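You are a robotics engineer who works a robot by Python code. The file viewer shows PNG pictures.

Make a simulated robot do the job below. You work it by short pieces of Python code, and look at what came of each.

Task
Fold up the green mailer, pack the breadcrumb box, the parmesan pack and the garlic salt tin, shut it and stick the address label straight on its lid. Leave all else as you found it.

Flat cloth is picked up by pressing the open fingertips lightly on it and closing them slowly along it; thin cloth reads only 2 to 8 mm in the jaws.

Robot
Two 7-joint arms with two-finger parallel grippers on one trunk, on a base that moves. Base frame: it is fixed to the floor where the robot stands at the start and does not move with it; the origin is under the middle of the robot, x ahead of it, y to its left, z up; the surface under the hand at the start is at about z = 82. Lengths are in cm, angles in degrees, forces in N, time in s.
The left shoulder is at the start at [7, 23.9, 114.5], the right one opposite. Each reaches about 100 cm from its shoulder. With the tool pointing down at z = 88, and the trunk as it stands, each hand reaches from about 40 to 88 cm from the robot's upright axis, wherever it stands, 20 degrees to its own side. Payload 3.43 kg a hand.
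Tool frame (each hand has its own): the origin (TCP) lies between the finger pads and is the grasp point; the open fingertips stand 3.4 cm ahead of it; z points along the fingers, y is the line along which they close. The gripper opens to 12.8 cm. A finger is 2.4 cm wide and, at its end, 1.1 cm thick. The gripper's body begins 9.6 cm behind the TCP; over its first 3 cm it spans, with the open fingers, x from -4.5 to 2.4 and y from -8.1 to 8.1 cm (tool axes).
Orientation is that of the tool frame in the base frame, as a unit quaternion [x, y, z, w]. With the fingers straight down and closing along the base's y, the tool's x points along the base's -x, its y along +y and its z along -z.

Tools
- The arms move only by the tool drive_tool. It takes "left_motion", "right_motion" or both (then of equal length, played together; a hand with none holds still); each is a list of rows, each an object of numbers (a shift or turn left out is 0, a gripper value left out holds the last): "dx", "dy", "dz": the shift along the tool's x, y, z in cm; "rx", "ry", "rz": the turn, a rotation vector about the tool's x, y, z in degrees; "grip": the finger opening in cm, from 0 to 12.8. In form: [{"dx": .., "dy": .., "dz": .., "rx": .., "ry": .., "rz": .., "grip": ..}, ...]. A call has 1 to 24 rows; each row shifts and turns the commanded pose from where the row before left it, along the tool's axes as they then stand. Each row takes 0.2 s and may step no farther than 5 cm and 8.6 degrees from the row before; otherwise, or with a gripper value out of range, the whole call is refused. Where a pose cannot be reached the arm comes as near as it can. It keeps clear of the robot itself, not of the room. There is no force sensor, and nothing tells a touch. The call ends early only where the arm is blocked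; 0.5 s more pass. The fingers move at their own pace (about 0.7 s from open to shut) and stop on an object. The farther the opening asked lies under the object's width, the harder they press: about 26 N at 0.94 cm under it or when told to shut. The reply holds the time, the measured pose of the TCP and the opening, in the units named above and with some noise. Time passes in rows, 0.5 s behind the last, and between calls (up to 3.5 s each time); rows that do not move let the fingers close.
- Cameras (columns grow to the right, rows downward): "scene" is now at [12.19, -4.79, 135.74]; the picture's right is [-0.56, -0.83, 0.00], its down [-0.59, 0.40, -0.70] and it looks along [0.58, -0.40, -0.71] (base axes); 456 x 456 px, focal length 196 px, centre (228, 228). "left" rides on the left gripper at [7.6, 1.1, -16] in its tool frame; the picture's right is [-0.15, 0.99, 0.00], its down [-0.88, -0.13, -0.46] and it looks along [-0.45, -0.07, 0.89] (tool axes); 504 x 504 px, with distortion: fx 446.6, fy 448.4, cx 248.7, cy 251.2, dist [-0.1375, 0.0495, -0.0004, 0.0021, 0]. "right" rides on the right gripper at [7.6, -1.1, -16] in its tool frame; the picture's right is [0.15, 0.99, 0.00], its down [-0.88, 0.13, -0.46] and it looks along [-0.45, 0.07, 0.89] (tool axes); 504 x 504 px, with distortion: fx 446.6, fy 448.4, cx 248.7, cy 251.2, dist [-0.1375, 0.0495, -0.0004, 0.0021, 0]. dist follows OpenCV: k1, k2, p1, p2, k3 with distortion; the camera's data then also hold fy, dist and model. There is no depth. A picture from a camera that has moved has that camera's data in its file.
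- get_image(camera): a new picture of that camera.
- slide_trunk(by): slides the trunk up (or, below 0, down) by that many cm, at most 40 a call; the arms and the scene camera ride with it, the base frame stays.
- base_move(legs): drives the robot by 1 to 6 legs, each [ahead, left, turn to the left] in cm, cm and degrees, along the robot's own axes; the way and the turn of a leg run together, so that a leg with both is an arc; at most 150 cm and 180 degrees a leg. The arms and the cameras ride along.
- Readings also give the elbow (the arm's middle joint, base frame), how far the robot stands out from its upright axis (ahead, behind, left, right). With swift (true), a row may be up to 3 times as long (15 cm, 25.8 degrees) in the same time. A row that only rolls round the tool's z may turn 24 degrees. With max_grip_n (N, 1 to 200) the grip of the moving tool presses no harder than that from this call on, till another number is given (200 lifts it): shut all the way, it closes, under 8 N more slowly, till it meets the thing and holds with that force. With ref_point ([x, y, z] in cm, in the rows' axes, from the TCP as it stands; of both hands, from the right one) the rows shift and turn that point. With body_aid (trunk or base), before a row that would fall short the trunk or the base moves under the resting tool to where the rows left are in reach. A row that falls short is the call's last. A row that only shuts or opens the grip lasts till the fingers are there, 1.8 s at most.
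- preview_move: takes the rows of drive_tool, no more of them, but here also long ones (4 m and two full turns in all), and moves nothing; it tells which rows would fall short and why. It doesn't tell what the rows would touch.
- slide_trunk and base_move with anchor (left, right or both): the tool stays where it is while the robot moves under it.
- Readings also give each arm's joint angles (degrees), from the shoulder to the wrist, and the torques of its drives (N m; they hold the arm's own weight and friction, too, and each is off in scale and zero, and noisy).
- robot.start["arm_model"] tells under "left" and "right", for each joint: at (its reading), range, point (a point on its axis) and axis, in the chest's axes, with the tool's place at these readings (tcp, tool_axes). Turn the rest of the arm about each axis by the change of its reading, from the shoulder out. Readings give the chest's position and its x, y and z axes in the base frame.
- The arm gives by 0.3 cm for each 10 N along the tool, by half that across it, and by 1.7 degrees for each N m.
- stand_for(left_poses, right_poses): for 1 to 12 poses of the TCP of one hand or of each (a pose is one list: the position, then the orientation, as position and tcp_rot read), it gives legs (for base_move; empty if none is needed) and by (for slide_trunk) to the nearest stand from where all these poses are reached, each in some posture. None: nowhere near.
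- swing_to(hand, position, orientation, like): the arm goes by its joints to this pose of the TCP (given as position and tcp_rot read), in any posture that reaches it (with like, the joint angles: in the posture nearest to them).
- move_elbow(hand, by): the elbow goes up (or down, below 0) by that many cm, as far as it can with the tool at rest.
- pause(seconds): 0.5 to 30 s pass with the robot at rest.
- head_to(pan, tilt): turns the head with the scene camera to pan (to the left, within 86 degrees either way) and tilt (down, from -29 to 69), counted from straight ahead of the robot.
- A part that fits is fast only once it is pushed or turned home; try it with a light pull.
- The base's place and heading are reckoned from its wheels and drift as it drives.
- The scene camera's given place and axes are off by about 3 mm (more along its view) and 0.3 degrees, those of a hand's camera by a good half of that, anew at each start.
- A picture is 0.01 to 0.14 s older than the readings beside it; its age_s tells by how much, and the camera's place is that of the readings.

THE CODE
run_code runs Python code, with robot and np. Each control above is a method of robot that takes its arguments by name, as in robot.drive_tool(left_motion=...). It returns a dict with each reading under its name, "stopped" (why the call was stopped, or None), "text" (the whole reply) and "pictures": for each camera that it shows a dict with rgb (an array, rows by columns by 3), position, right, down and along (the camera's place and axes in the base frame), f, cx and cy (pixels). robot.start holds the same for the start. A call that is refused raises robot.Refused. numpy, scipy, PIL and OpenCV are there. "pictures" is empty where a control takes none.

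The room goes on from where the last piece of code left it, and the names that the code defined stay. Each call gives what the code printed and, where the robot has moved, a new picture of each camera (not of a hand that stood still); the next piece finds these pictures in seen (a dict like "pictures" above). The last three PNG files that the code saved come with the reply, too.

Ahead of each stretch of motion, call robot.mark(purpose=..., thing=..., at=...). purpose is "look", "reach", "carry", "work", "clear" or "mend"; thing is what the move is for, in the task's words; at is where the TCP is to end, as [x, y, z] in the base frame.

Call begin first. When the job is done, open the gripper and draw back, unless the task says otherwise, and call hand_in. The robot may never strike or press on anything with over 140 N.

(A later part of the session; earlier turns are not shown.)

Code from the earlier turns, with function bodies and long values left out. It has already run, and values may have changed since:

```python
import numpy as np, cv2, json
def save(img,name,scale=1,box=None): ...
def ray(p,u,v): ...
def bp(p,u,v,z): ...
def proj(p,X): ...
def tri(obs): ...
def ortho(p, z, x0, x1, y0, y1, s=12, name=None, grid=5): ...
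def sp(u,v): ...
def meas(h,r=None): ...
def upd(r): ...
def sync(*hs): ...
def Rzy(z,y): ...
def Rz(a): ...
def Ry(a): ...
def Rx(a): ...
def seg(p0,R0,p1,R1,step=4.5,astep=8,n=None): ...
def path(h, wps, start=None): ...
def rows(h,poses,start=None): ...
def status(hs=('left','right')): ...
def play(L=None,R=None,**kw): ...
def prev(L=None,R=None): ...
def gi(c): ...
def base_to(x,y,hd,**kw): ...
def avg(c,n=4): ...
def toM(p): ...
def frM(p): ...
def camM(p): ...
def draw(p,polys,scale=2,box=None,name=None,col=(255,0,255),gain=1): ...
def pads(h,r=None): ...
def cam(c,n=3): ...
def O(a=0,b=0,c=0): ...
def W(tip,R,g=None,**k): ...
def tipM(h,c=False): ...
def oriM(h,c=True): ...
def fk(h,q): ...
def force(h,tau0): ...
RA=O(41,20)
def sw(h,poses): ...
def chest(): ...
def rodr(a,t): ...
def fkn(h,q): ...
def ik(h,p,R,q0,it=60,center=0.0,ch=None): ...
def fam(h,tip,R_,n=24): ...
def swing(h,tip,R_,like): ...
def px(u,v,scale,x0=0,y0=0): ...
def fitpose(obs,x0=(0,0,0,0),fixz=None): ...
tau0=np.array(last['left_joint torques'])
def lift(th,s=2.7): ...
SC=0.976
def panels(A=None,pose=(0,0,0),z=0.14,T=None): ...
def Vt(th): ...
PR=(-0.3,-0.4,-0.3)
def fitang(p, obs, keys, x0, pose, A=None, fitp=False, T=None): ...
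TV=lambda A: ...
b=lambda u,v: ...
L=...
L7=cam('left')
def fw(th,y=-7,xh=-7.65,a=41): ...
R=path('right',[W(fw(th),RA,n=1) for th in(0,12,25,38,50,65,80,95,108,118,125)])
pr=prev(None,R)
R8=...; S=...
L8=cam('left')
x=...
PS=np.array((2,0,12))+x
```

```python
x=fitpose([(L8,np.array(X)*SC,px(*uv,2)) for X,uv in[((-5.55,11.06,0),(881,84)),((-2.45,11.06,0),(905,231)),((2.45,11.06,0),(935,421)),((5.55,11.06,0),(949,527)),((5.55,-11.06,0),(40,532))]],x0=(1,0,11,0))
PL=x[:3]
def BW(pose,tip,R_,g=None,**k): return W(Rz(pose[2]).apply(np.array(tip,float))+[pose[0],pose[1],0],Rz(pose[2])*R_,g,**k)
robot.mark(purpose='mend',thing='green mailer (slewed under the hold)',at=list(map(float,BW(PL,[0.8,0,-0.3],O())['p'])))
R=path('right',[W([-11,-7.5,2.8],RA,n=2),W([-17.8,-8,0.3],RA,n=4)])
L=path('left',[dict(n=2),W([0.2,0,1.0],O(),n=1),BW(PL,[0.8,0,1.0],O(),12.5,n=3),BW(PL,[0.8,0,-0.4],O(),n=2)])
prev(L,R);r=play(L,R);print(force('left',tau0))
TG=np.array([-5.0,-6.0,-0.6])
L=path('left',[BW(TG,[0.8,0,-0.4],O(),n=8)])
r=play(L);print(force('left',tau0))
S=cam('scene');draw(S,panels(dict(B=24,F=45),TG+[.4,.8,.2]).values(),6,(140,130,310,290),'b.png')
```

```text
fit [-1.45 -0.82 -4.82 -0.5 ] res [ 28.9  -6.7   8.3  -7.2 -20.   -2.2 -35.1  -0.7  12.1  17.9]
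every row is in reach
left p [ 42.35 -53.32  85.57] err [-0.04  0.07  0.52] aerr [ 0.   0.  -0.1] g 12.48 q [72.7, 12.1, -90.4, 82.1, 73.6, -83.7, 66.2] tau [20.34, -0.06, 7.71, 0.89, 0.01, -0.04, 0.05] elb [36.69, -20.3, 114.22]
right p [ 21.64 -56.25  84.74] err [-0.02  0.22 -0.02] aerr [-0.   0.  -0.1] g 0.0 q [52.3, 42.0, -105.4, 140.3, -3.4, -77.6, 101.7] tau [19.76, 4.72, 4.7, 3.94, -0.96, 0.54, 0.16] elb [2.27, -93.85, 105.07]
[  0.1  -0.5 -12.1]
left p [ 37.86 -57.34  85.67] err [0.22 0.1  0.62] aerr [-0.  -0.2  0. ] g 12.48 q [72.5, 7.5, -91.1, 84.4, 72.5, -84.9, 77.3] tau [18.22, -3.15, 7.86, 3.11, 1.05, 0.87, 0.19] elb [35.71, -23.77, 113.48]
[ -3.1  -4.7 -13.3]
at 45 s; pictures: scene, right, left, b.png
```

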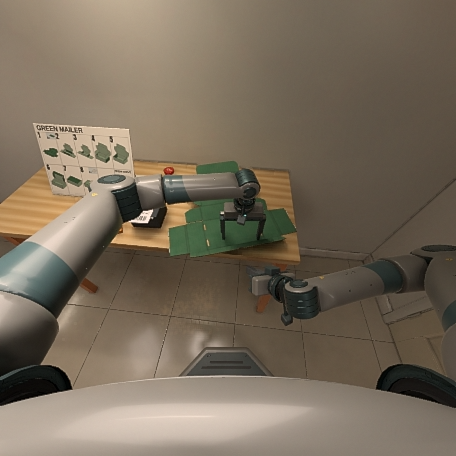

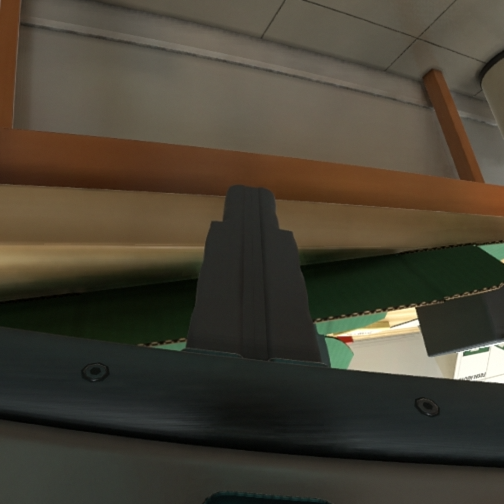

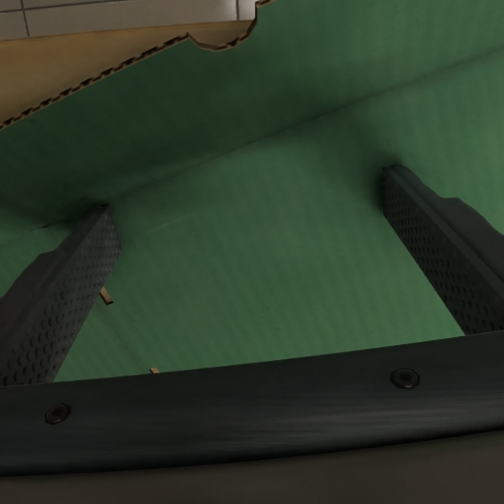

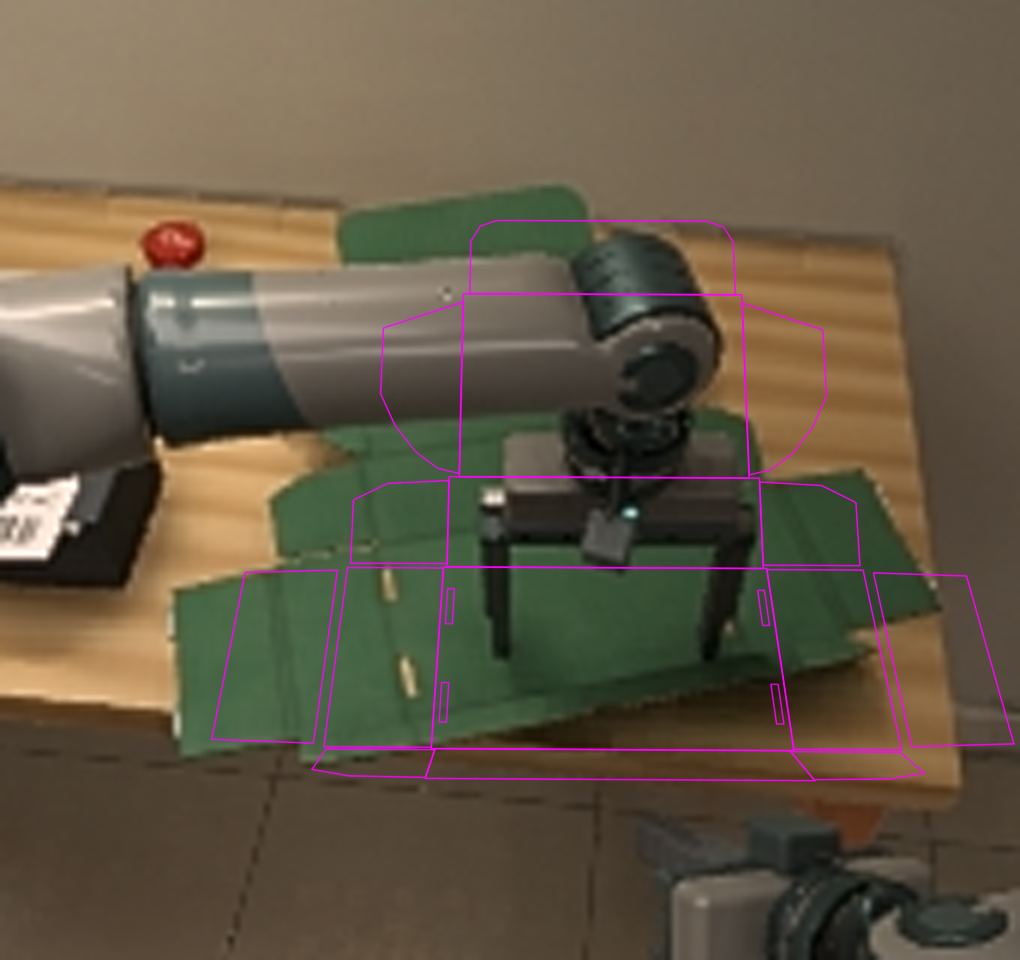

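```python
x=fitang(S,[('iL',1,b(182,756)),('iL',2,b(176,592)),('iR',1,b(939,606)),('iR',2,b(862,469)),('floor',2,b(378,547))],[],[],(0,-2,13),fitp=True)
PS=np.array((0,-2,13))+x
L9=cam('left');R9=cam('right')
PL=PS+[-.4,-.8,-.2]
sel=lambda P,ks:[v for k,v in P.items() if k in ks or(k.startswith('slot') and 'slot' in ks)]
draw(L9,sel(panels(dict(B=24,F=45),PL,z=0.25),['F','floor','slot']),2,None,'a.png',gain=1.5)
draw(R9,sel(panels(dict(B=24,F=45),PS+[0,-.6,0]),['F','floor','eFL']),2,None,'c.png',gain=1.5)
for uv in[(0,700),(170,712),(560,756),(958,790),(890,243),(925,500)]: print(bp(S,*b(*uv),0).round(1))
```

```text
{} [-0.09 -1.69 13.08] res [ 0.9 -0.   0.3 -0.4 -0.4  0.5 -0.5  0.1 -0.5  0.2]
[-8.2 34.5  0. ]
[-9.1 23.3  0. ]
[-12.4  -1.9   0. ]
[-14.8 -26.4   0. ]
[ 40.6 -32.6   0. ]
[  9.3 -29.3   0. ]
at 45 s; pictures: a.png, c.png
```

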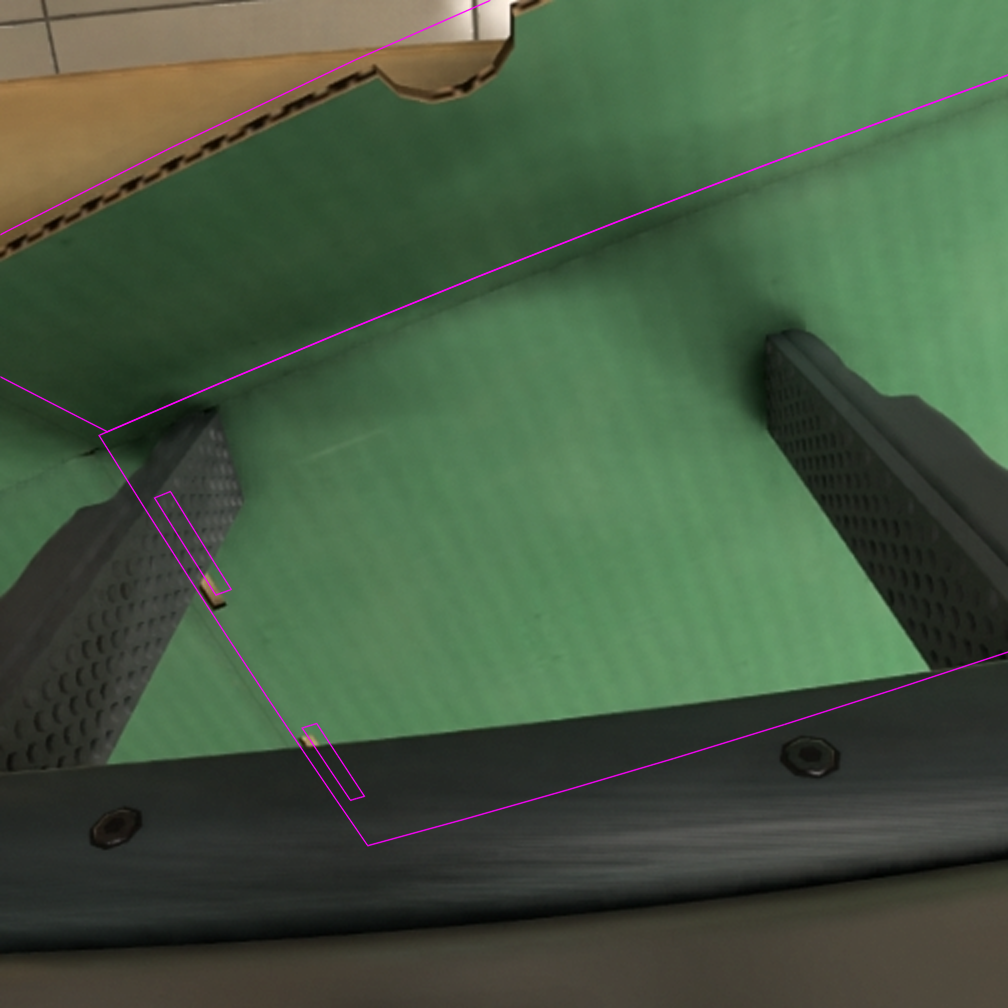

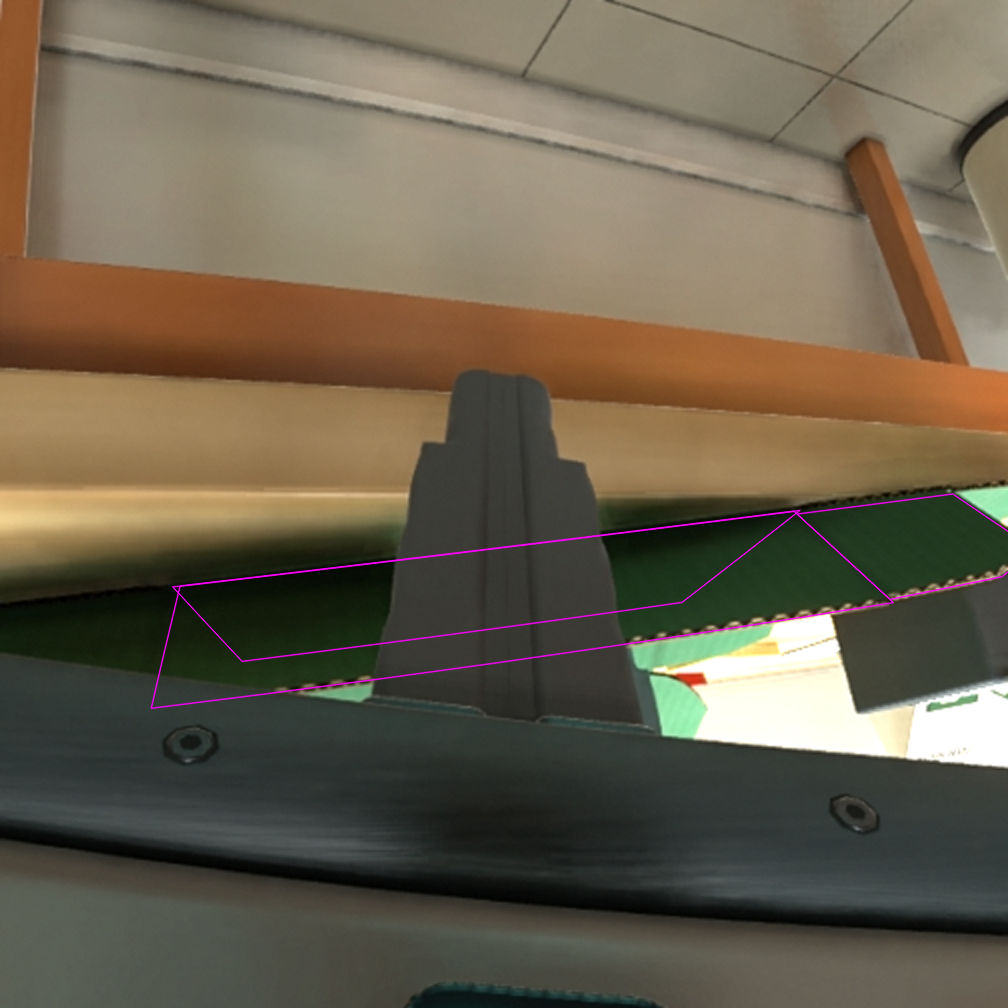

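```python
robot.mark(purpose='work',thing='green mailer (draw it to the table edge)',at=list(map(float,W([-14.8,-5.5,0.5],O(0,0,-6))['p'])))
R=path('right',[W([-22.5,-2.5,-0.8],Rz(-6)*O(30,15),n=5)])
L=path('left',[W([-4.2,-6,0.5],O(0,0,-0.6),n=2),W([-7,-6,0.5],O(0,0,-3),n=3),W([-14.8,-5.5,0.5],O(0,0,-6),n=8)])
print(sw('right',R));pr=prev(L,R)
if 'every row' in pr['text']:
    r=play(L,R)
    S=cam('scene');draw(S,[],6,(140,140,310,300),'b.png');L9=cam('left')
```

```text
[33. 33. 33. 33. 34.]
every row is in reach
left p [ 27.44 -54.07  86.  ] err [-0.09  0.16  0.05] aerr [-0.4 -0.2  0.1] g 12.47 q [70.5, 10.5, -93.7, 104.9, 69.1, -87.8, 89.6] tau [21.48, -0.8, 9.77, 3.34, 0.45, -0.3, 0.21] elb [35.68, -20.94, 112.09]
right p [ 19.09 -49.64  84.1 ] err [ 0.08 -0.04  0.01] aerr [ 0.  -0.1  0. ] g 0.0 q [49.5, 25.9, -100.4, 140.0, 11.0, -99.4, 109.3] tau [21.14, 1.14, 4.86, 4.41, -0.97, 0.53, 0.16] elb [8.34, -84.55, 99.9]
at 48 s; pictures: scene, right, left, b.png
```

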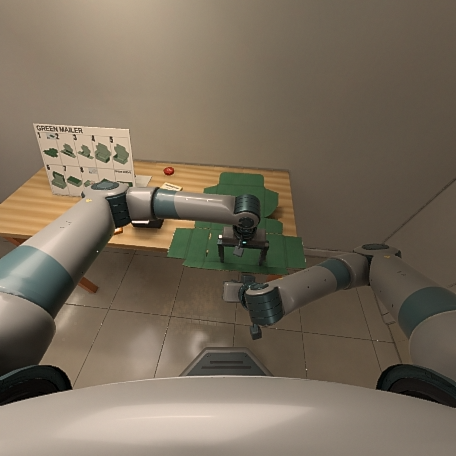

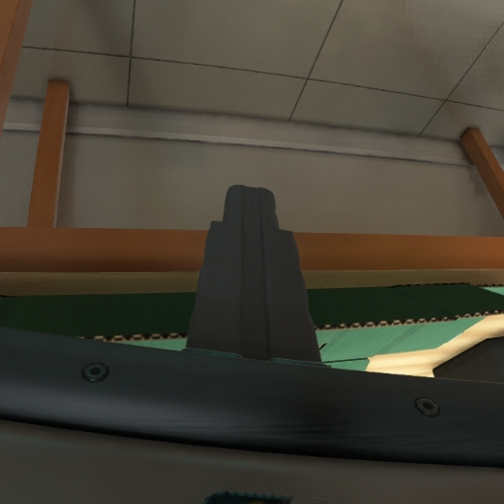

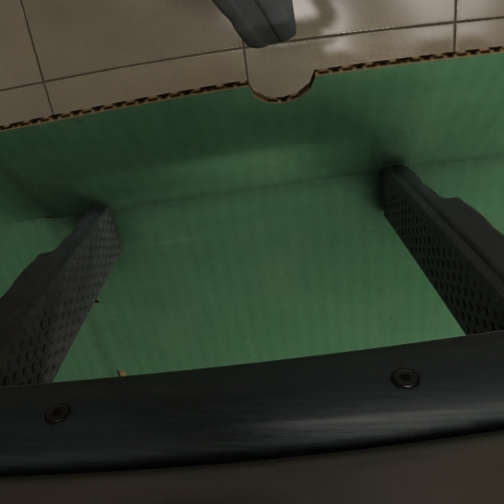

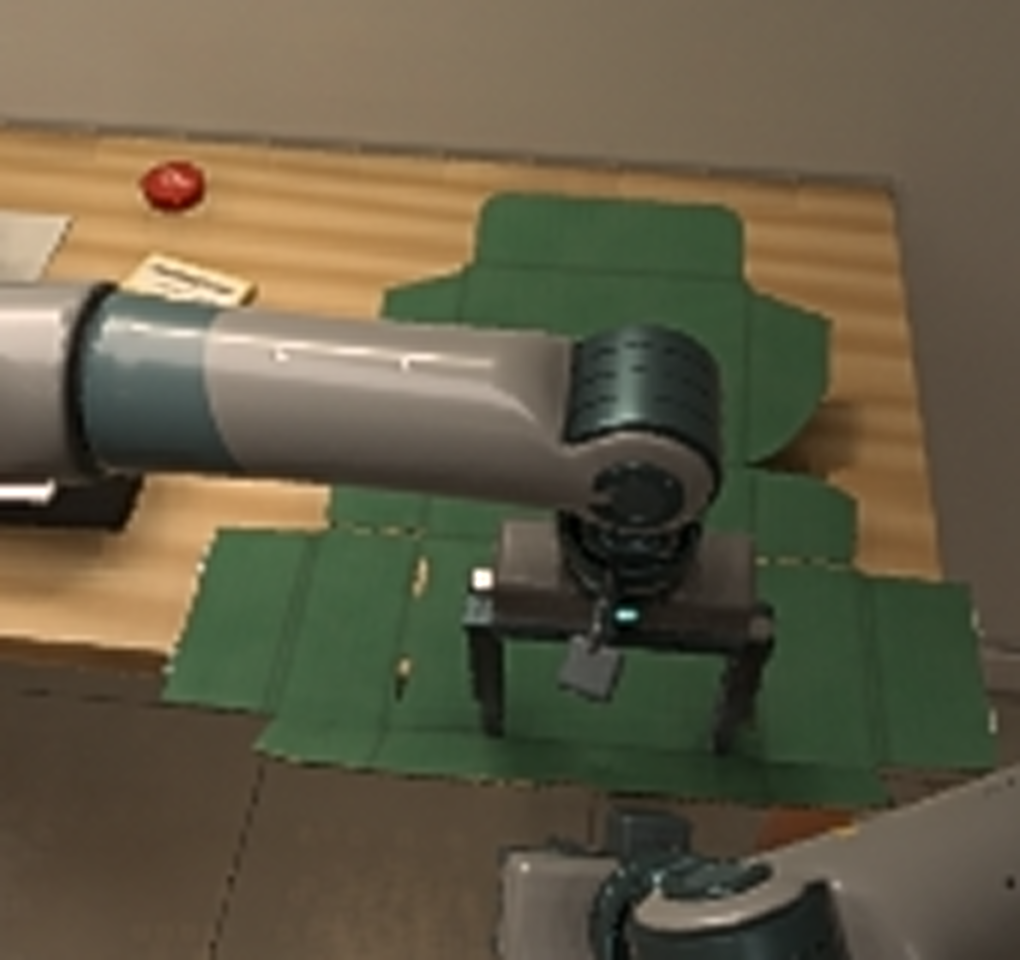

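```python
b=lambda u,v:px(u,v,6,140,140)
x=fitang(S,[('iL',1,b(162,699)),('iL',2,b(218,531)),('iR',1,b(992,766)),('iR',2,b(970,583)),('floor',2,b(421,532))],[],[],(-8,-3,-6),fitp=True)
PS=np.array((-8,-3,-6))+x
PL=PS+[-.3,-.8,-.2];PR=PS+[0,-.6,0]
R9=cam('right')
draw(L9,sel(panels(dict(B=24,F=45),PL,z=0.25),['F','floor','slot']),2,None,'a.png',gain=1.5)
draw(R9,sel(panels(dict(B=24,F=45),PR),['F','floor','eFL','oL','iL']),2,None,'c.png',gain=1.5)
draw(S,panels(dict(B=24,F=45),PS).values(),6,(140,140,310,300),'b.png')
```

```text
{} [-8.16 -3.14 -5.29] res [ 0.9  0.   0.6 -0.3 -0.1  0.2 -1.4  0.1  0.   0.8]
at 48 s; pictures: a.png, c.png, b.png
```

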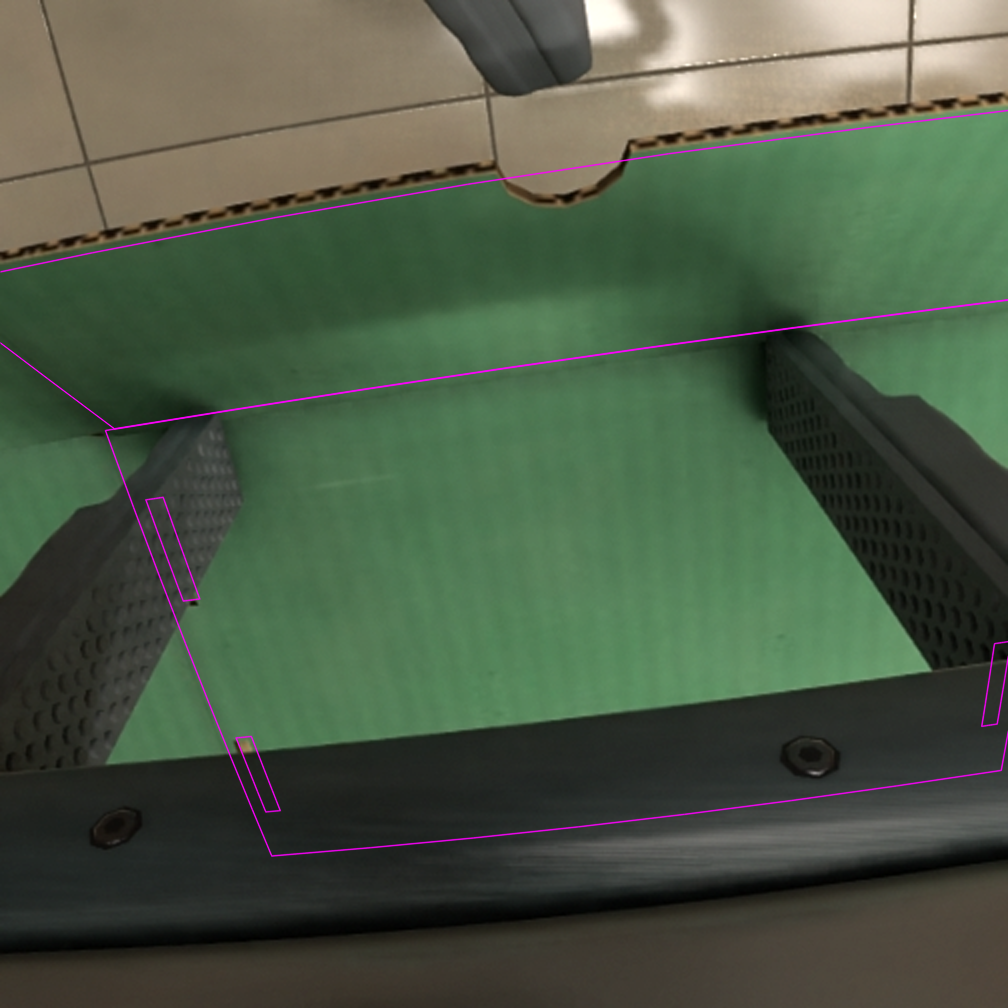

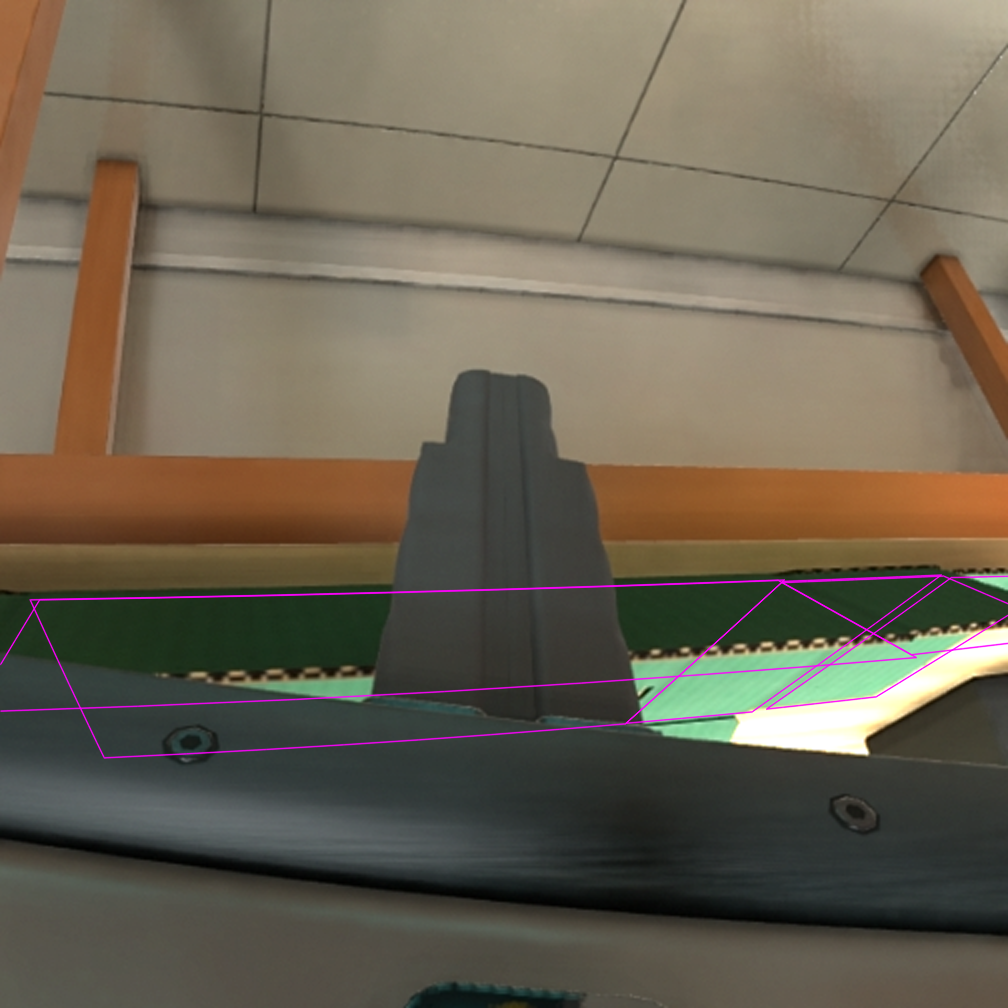

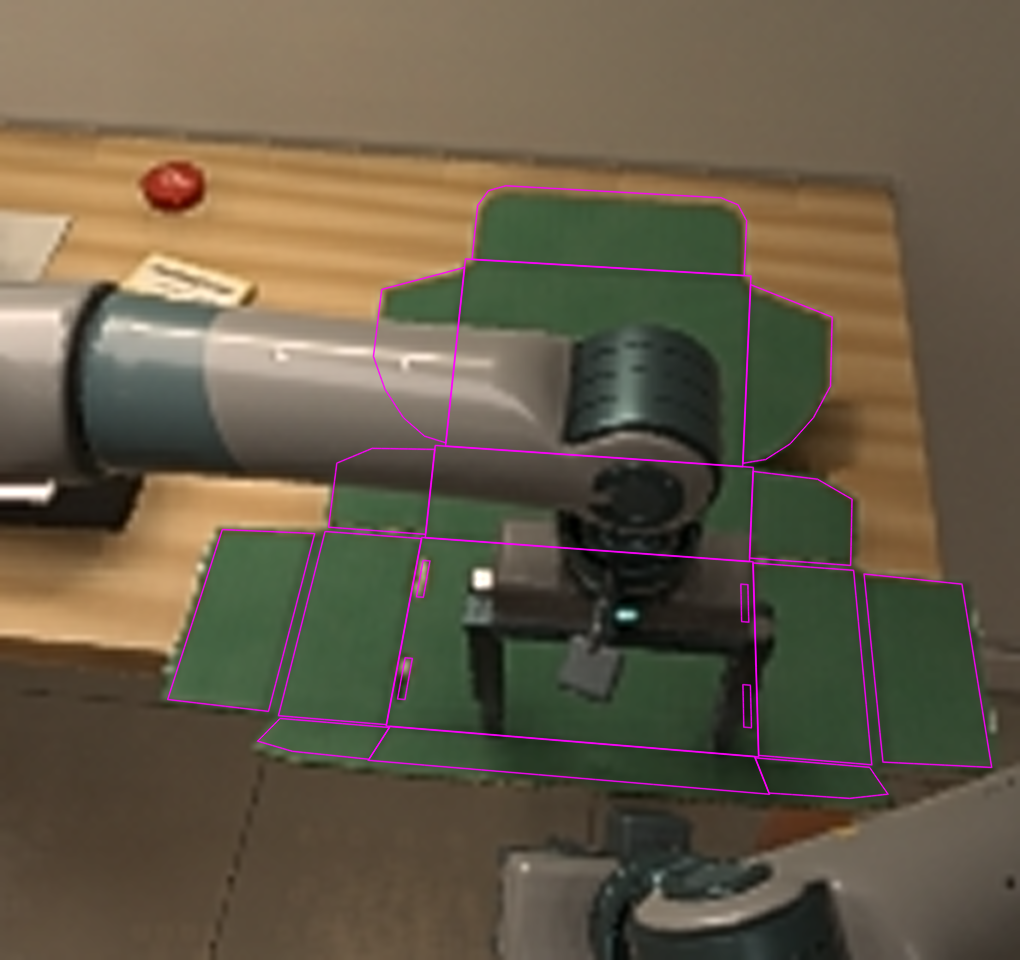

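```python
def edgefit(p,uvs,name,i,j,key,pose,A=None,rng_=(-20,180),z=0.14):
    best=[]
    for a in np.arange(*rng_,0.5):
        P=panels({**(A or {}),key:a},pose,z=z)[name];e=0
        for uv in uvs:
            o,d=ray(p,*uv);u=P[j]-P[i];n=np.cross(u,d);e+=((P[i]-o)@n/np.linalg.norm(n))**2
        best.append((np.sqrt(e/len(uvs)),a))
    best=np.array(best);k=[i for i in range(1,len(best)-1) if best[i,0]<best[i-1,0] and best[i,0]<=best[i+1,0]]
    return [(float(best[i,1]),round(float(best[i,0]),2)) for i in k]
print(R9['position'],L9['position'])
print(edgefit(R9,[px(250,673,2),px(700,650,2)],'F',1,2,'F',PR))
print(edgefit(L9,[px(100,234,2),px(800,121,2)],'F',1,2,'F',PL+[.15,0,0]))
print(edgefit(S,[b(400,766),b(700,790)],'F',1,2,'F',PS))
```

```text
[-38.85789204  -6.85936769  11.23108613] [-22.35093177  -3.38794767  19.59246837]
[(39.5, 0.02)]
[(40.5, 0.03)]
[(43.5, 0.04)]
at 48 s; pictures: none, as the robot has not moved
```

```python
PL=PS+[-.15,-.8,-.2]
robot.mark(purpose='work',thing='floor of the green mailer (hold down)',at=list(map(float,BW(PL,[0.8,0,-0.85],O())['p'])))
L=path('left',[BW(PL,[-4,-1.5,1.0],O(),n=2),BW(PL,[0.8,0,0.9],O(),n=2),BW(PL,[0.8,0,-0.85],O(),n=3)])
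r=play(L);print(force('left',tau0))
def fwp(th,a,y=-2): return BW(PR,fw(th,y,-7.37,a),O(a,15),n=1)
R=path('right',[fwp(30,30),fwp(45,30),fwp(60,31),fwp(75,33),fwp(90,36),fwp(104,39),fwp(117,41),fwp(128,42),fwp(138,42)])
print(sw('right',R));pr=prev(None,R)
if 'every row' in pr['text']:
    robot.mark(purpose='work',thing='front wall of the green mailer',at=list(map(float,R[-1][0])))
    r=play(None,R)
    L9=cam('left');R9=cam('right')
    draw(L9,sel(panels(dict(F=135),PL,z=0.2),['F','floor','slot']),2,None,'a.png',gain=1.5)
    draw(R9,sel(panels(dict(F=135),PR),['F','floor','eFL','eFR']),2,None,'c.png',gain=1.5)
```

```text
left p [ 35.02 -54.58  85.74] err [0.07 0.08 1.14] aerr [ 0.1 -0.1  0.2] g 12.46 q [72.2, 11.0, -92.5, 92.9, 72.0, -85.1, 77.8] tau [14.89, -0.57, 4.78, -0.31, -0.39, 0.64, 0.05] elb [36.41, -21.07, 113.35]
[  1.7  -3.1 -24. ]
[33. 32. 32. 32. 33. 33. 34. 35. 35.]
every row is in reach
right p [ 26.15 -54.4   87.38] err [-0.26 -0.03  0.18] aerr [ 0.1 -0.1  0.1] g 0.0 q [54.9, 31.7, -99.6, 137.4, 5.0, -92.7, 103.5] tau [25.02, 2.66, 7.55, 2.02, -2.22, 0.46, 0.11] elb [8.2, -88.72, 104.25]
at 52 s; pictures: scene, right, left, a.png, c.png
```

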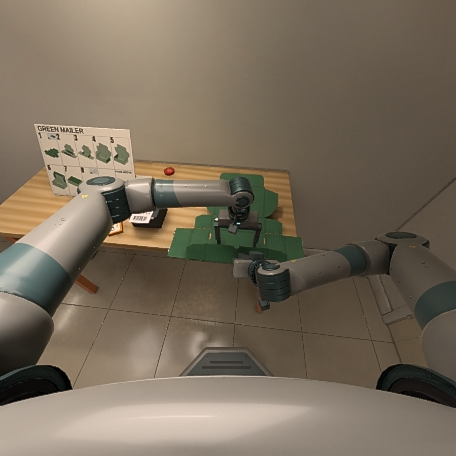

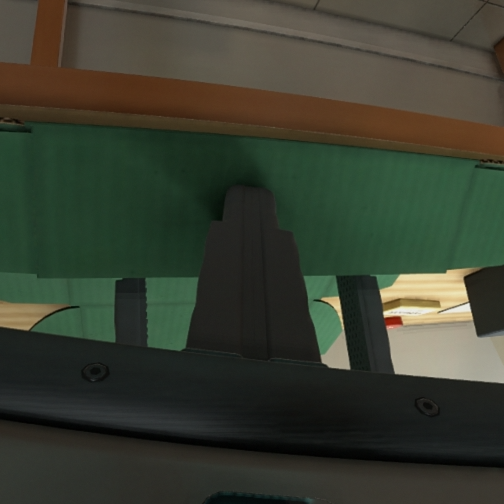

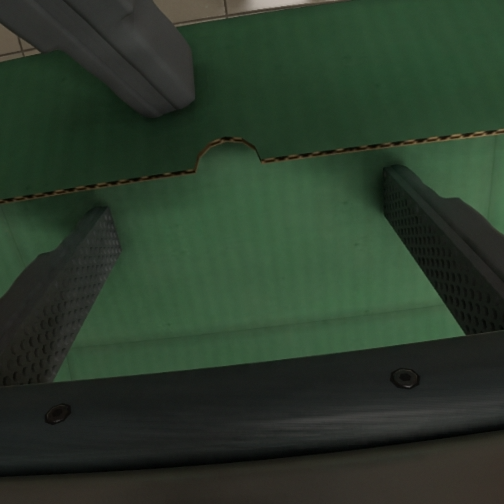

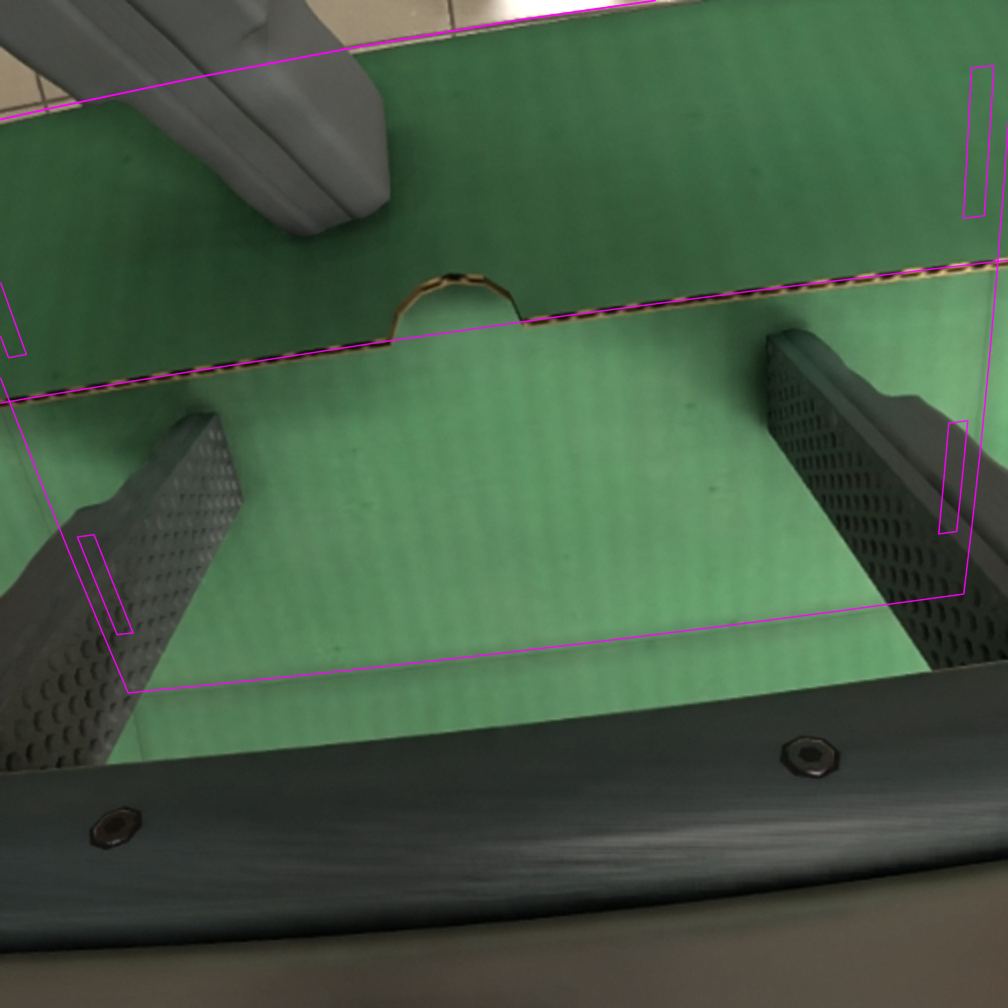

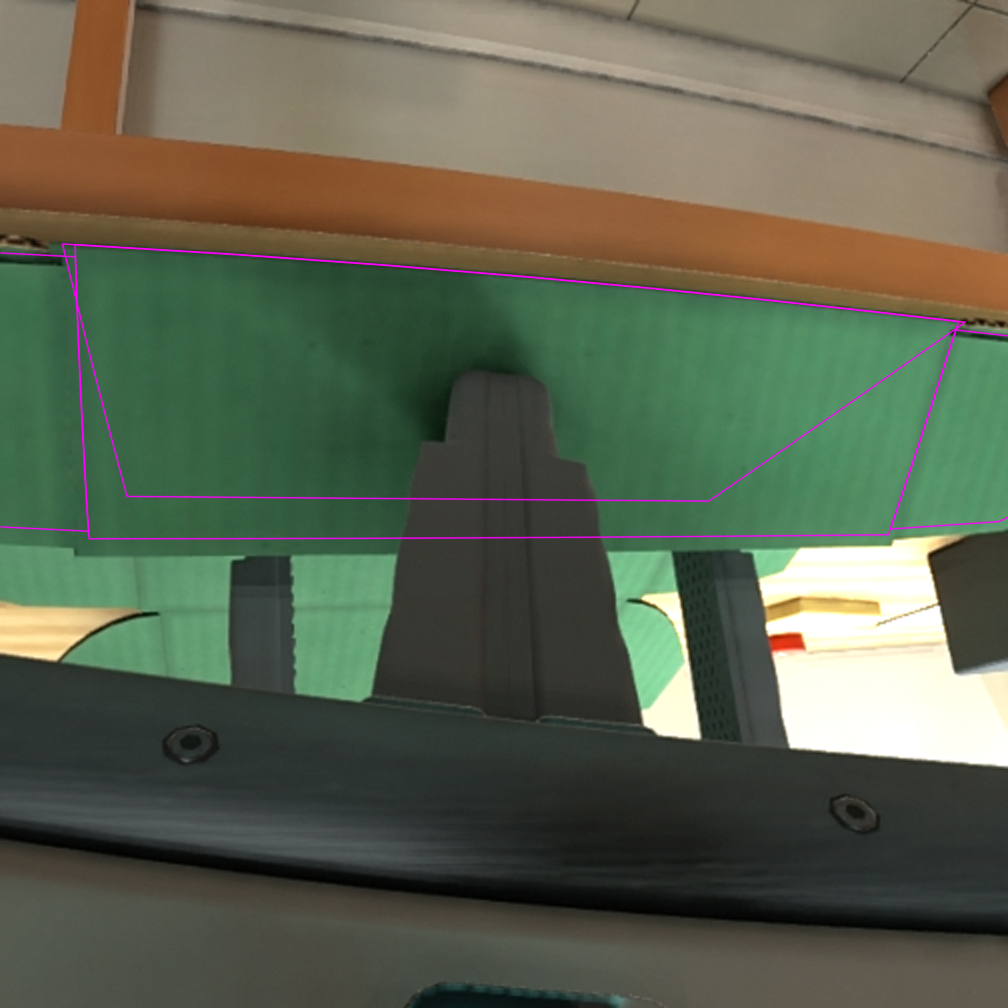

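```python
robot.mark(purpose='clear',thing='front wall of the green mailer',at=list(map(float,BW(PR,[-11,-6,3.5],O(30,18))['p'])))
R=path('right',[fwp(110,40),BW(PR,[-9,-3,3.6],O(35,16),n=1),BW(PR,[-11,-6,3.3],O(30,18),n=2)])
print(sw('right',R));pr=prev(None,R)
if 'every row' in pr['text']:
    r=play(None,R)
    L9=cam('left');R9=cam('right');S=cam('scene')
    draw(L9,sel(panels(dict(F=90),PL,z=0.2),['F','floor','slot']),2,None,'a.png',gain=1.5)
    draw(R9,sel(panels(dict(F=90),PR),['F','floor','eFL','eFR']),2,None,'c.png',gain=1.5)
```

```text
[34. 33. 32. 31.]
right hand would fall short: row 4 (row 4: joint 4 at its end (1 is at the shoulder); short by 1.8 cm and 2.0 degrees; the last pose is in reach with the trunk moved by 5.0 cm; with body_aid the robot looks for a place from which the rows are in reach)
at 52 s; pictures: scene
```

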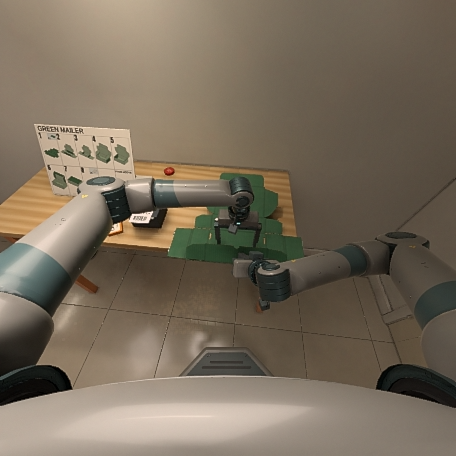

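```python
R=path('right',[fwp(112,38),BW(PR,[-9,-3.5,3.4],O(31,19),n=1),BW(PR,[-10.8,-7,3.0],O(19,27),n=2)])
print(sw('right',R));pr=prev(None,R)
if 'every row' in pr['text']:
    r=play(None,R)
    L9=cam('left');R9=cam('right');S=cam('scene')
    draw(L9,sel(panels(dict(F=90),PL,z=0.2),['F','floor','slot']),2,None,'a.png',gain=1.5)
    draw(R9,sel(panels(dict(F=90),PR),['F','floor','eFL','eFR']),2,None,'c.png',gain=1.5)
```

```text
[34. 33. 33. 33.]
every row is in reach
right p [ 20.33 -58.33  87.9 ] err [-0.06 -0.14 -0.01] aerr [-0.1  0.   0.1] g 0.0 q [58.3, 50.4, -93.8, 141.2, 32.8, -64.2, 98.0] tau [21.33, 5.6, 5.99, 3.36, -0.7, 0.83, 0.14] elb [-0.33, -98.26, 110.71]
at 54 s; pictures: scene, right, a.png, c.png
```

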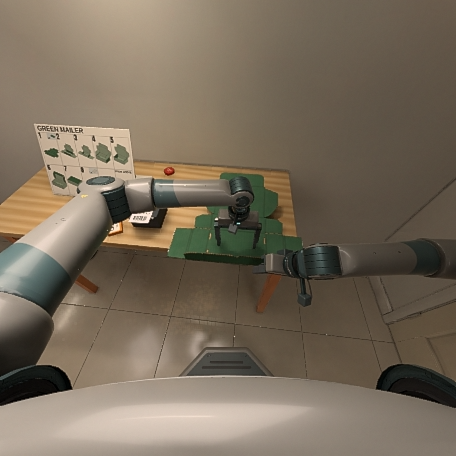

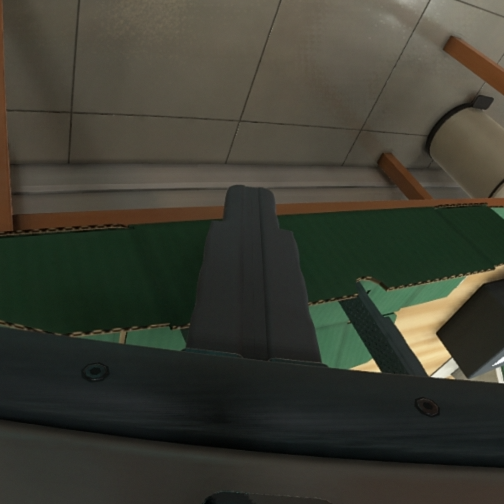

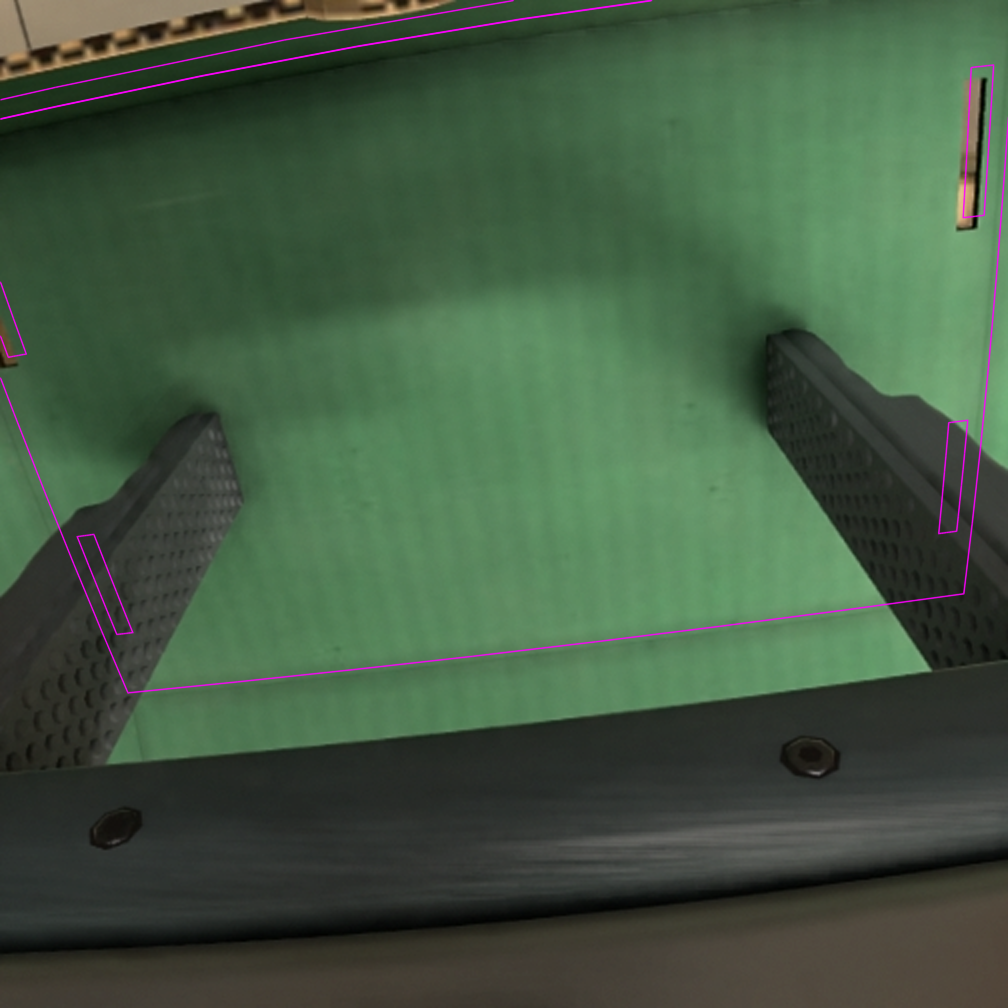

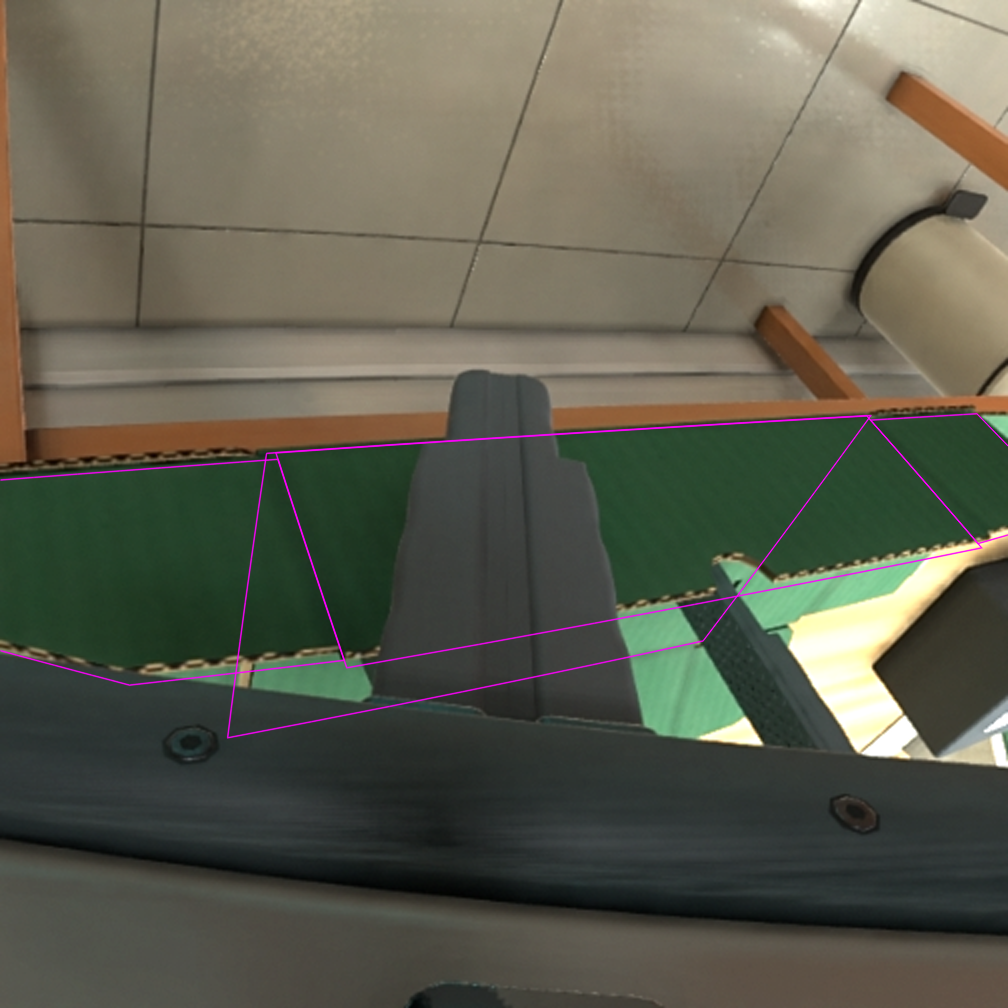

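```python
x=fitpose([(L9,np.array(X)*SC,px(*uv,2)) for X,uv in[((-5.55,11.06,0),(977,78)),((-2.45,11.06,0),(967,229)),((-2.45,-11.06,0),(8,366))]],x0=(-8,-4,-5,0));PL=x[:3]
print(edgefit(L9,[px(20,66,2),px(250,18,2)],'F',1,2,'F',PL))
PR=PR+[.1,-.2,-.2]
print(edgefit(R9,[px(350,655,2),px(850,565,2)],'F',1,2,'F',PR))
print(PS,PL,PR)
draw(S,panels(dict(B=22,F=84),PS).values(),6,(140,140,310,300),'b.png')
```

```text
fit [-8.14 -4.16 -5.62  0.38] res [-0.3  0.2  0.3 -0.1 -0.  -0. ]
[(85.5, 0.01)]
[(85.5, 0.02), (158.0, 0.03)]
[-8.16476622 -3.13611373 -5.29389859] [-8.14274563 -4.15838836 -5.62023195] [-8.06476622 -3.93611373 -5.49389859]
at 54 s; pictures: b.png
```

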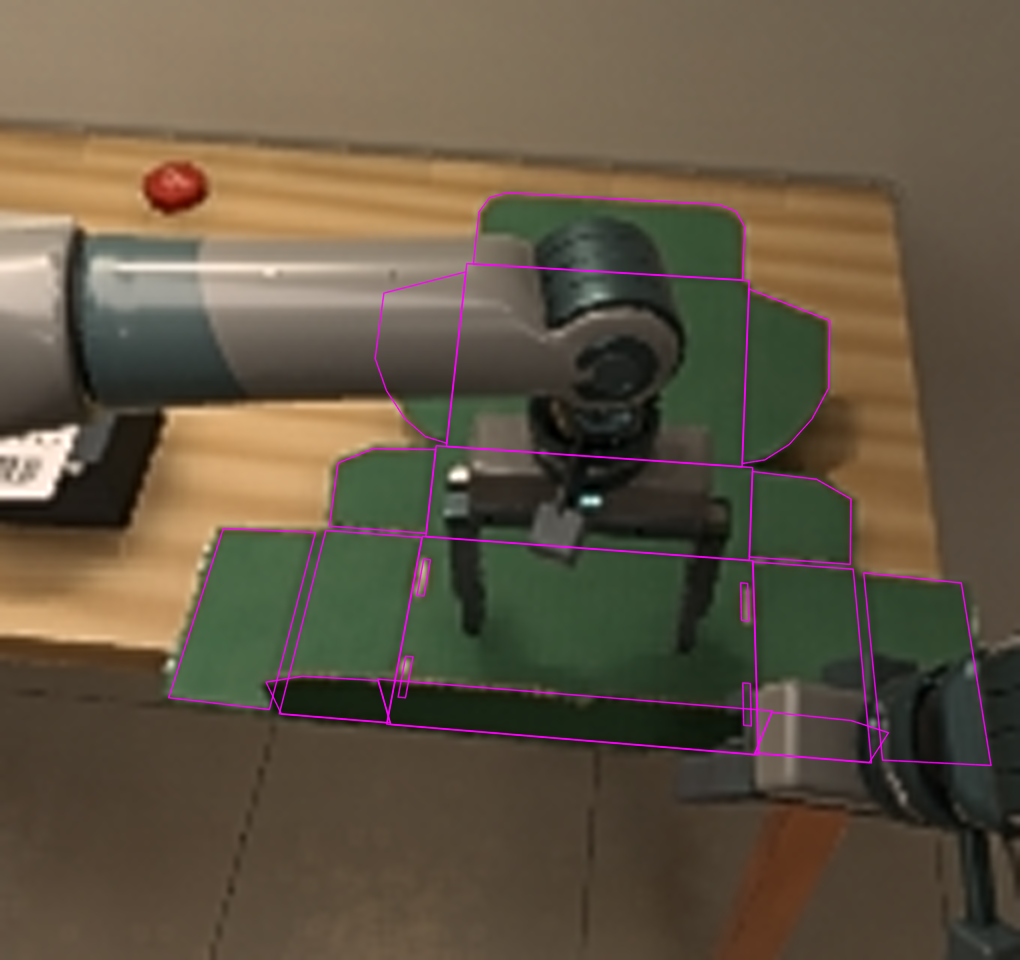

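```python
TIPC=np.array([[a,b_,0] for a in(-1.15,1.15) for b_ in(-0.8,0.8)])
def touch(P,n,R_):
    # tip centre such that the closed fingertip touches the plane through P with outward normal n
    return np.asarray(P,float)+n*(0.14+max(-(R_.apply(TIPC)@n)))
def ear(ph,k,s,R_,rho=4.2,z=3.0,xh=None):
    # k=-1 front, +1 back; s=-1 right, +1 left
    t=np.radians(ph);H=np.array([k*7.37 if xh is None else xh,s*11.17,z]);d=np.array([-k*np.sin(t),s*np.cos(t),0]);n=np.array([k*np.cos(t),s*np.sin(t),0])
    return touch(H+rho*d,n,R_)
RE=O(15,42)
wp=[BW(PR,[-10.6,-12,3],O(15,36),n=2),BW(PR,[-10,-15.4,3],RE,n=1)]+[BW(PR,ear(ph,-1,-1,RE,xh=-7.5),RE,n=1) for ph in(5,25,45,65,85,100,115,128)]
R=path('right',wp)
print(ear(128,-1,-1,RE),sw('right',R));pr=prev(None,R)
if 'every row' in pr['text']:
    robot.mark(purpose='work',thing='front right ear of the green mailer',at=list(map(float,R[-1][0])))
    r=play(None,R)
    L9=cam('left');R9=cam('right')
    draw(L9,sel(panels(dict(F=85,eFR=128),PL,z=0.2),['F','floor','eFR']),2,None,'a.png',gain=1.5)
    draw(R9,sel(panels(dict(F=85,eFR=128),PR),['F','floor','eFR']),2,None,'c.png',gain=1.5)
```

```text
[-3.21217726 -9.6698396   3.        ] [34. 36. 39. 40. 41. 42. 43. 43. 43. 43. 43.]
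every row is in reach
right p [ 26.55 -64.38  87.47] err [ 0.01 -0.12 -0.02] aerr [ 0.  -0.2  0.1] g 0.0 q [66.2, 59.7, -99.8, 123.4, 61.2, -28.0, 69.4] tau [21.98, 4.11, 7.94, 3.13, -0.25, 1.42, 0.2] elb [-4.08, -101.42, 116.22]
at 57 s; pictures: scene, right, a.png, c.png
```

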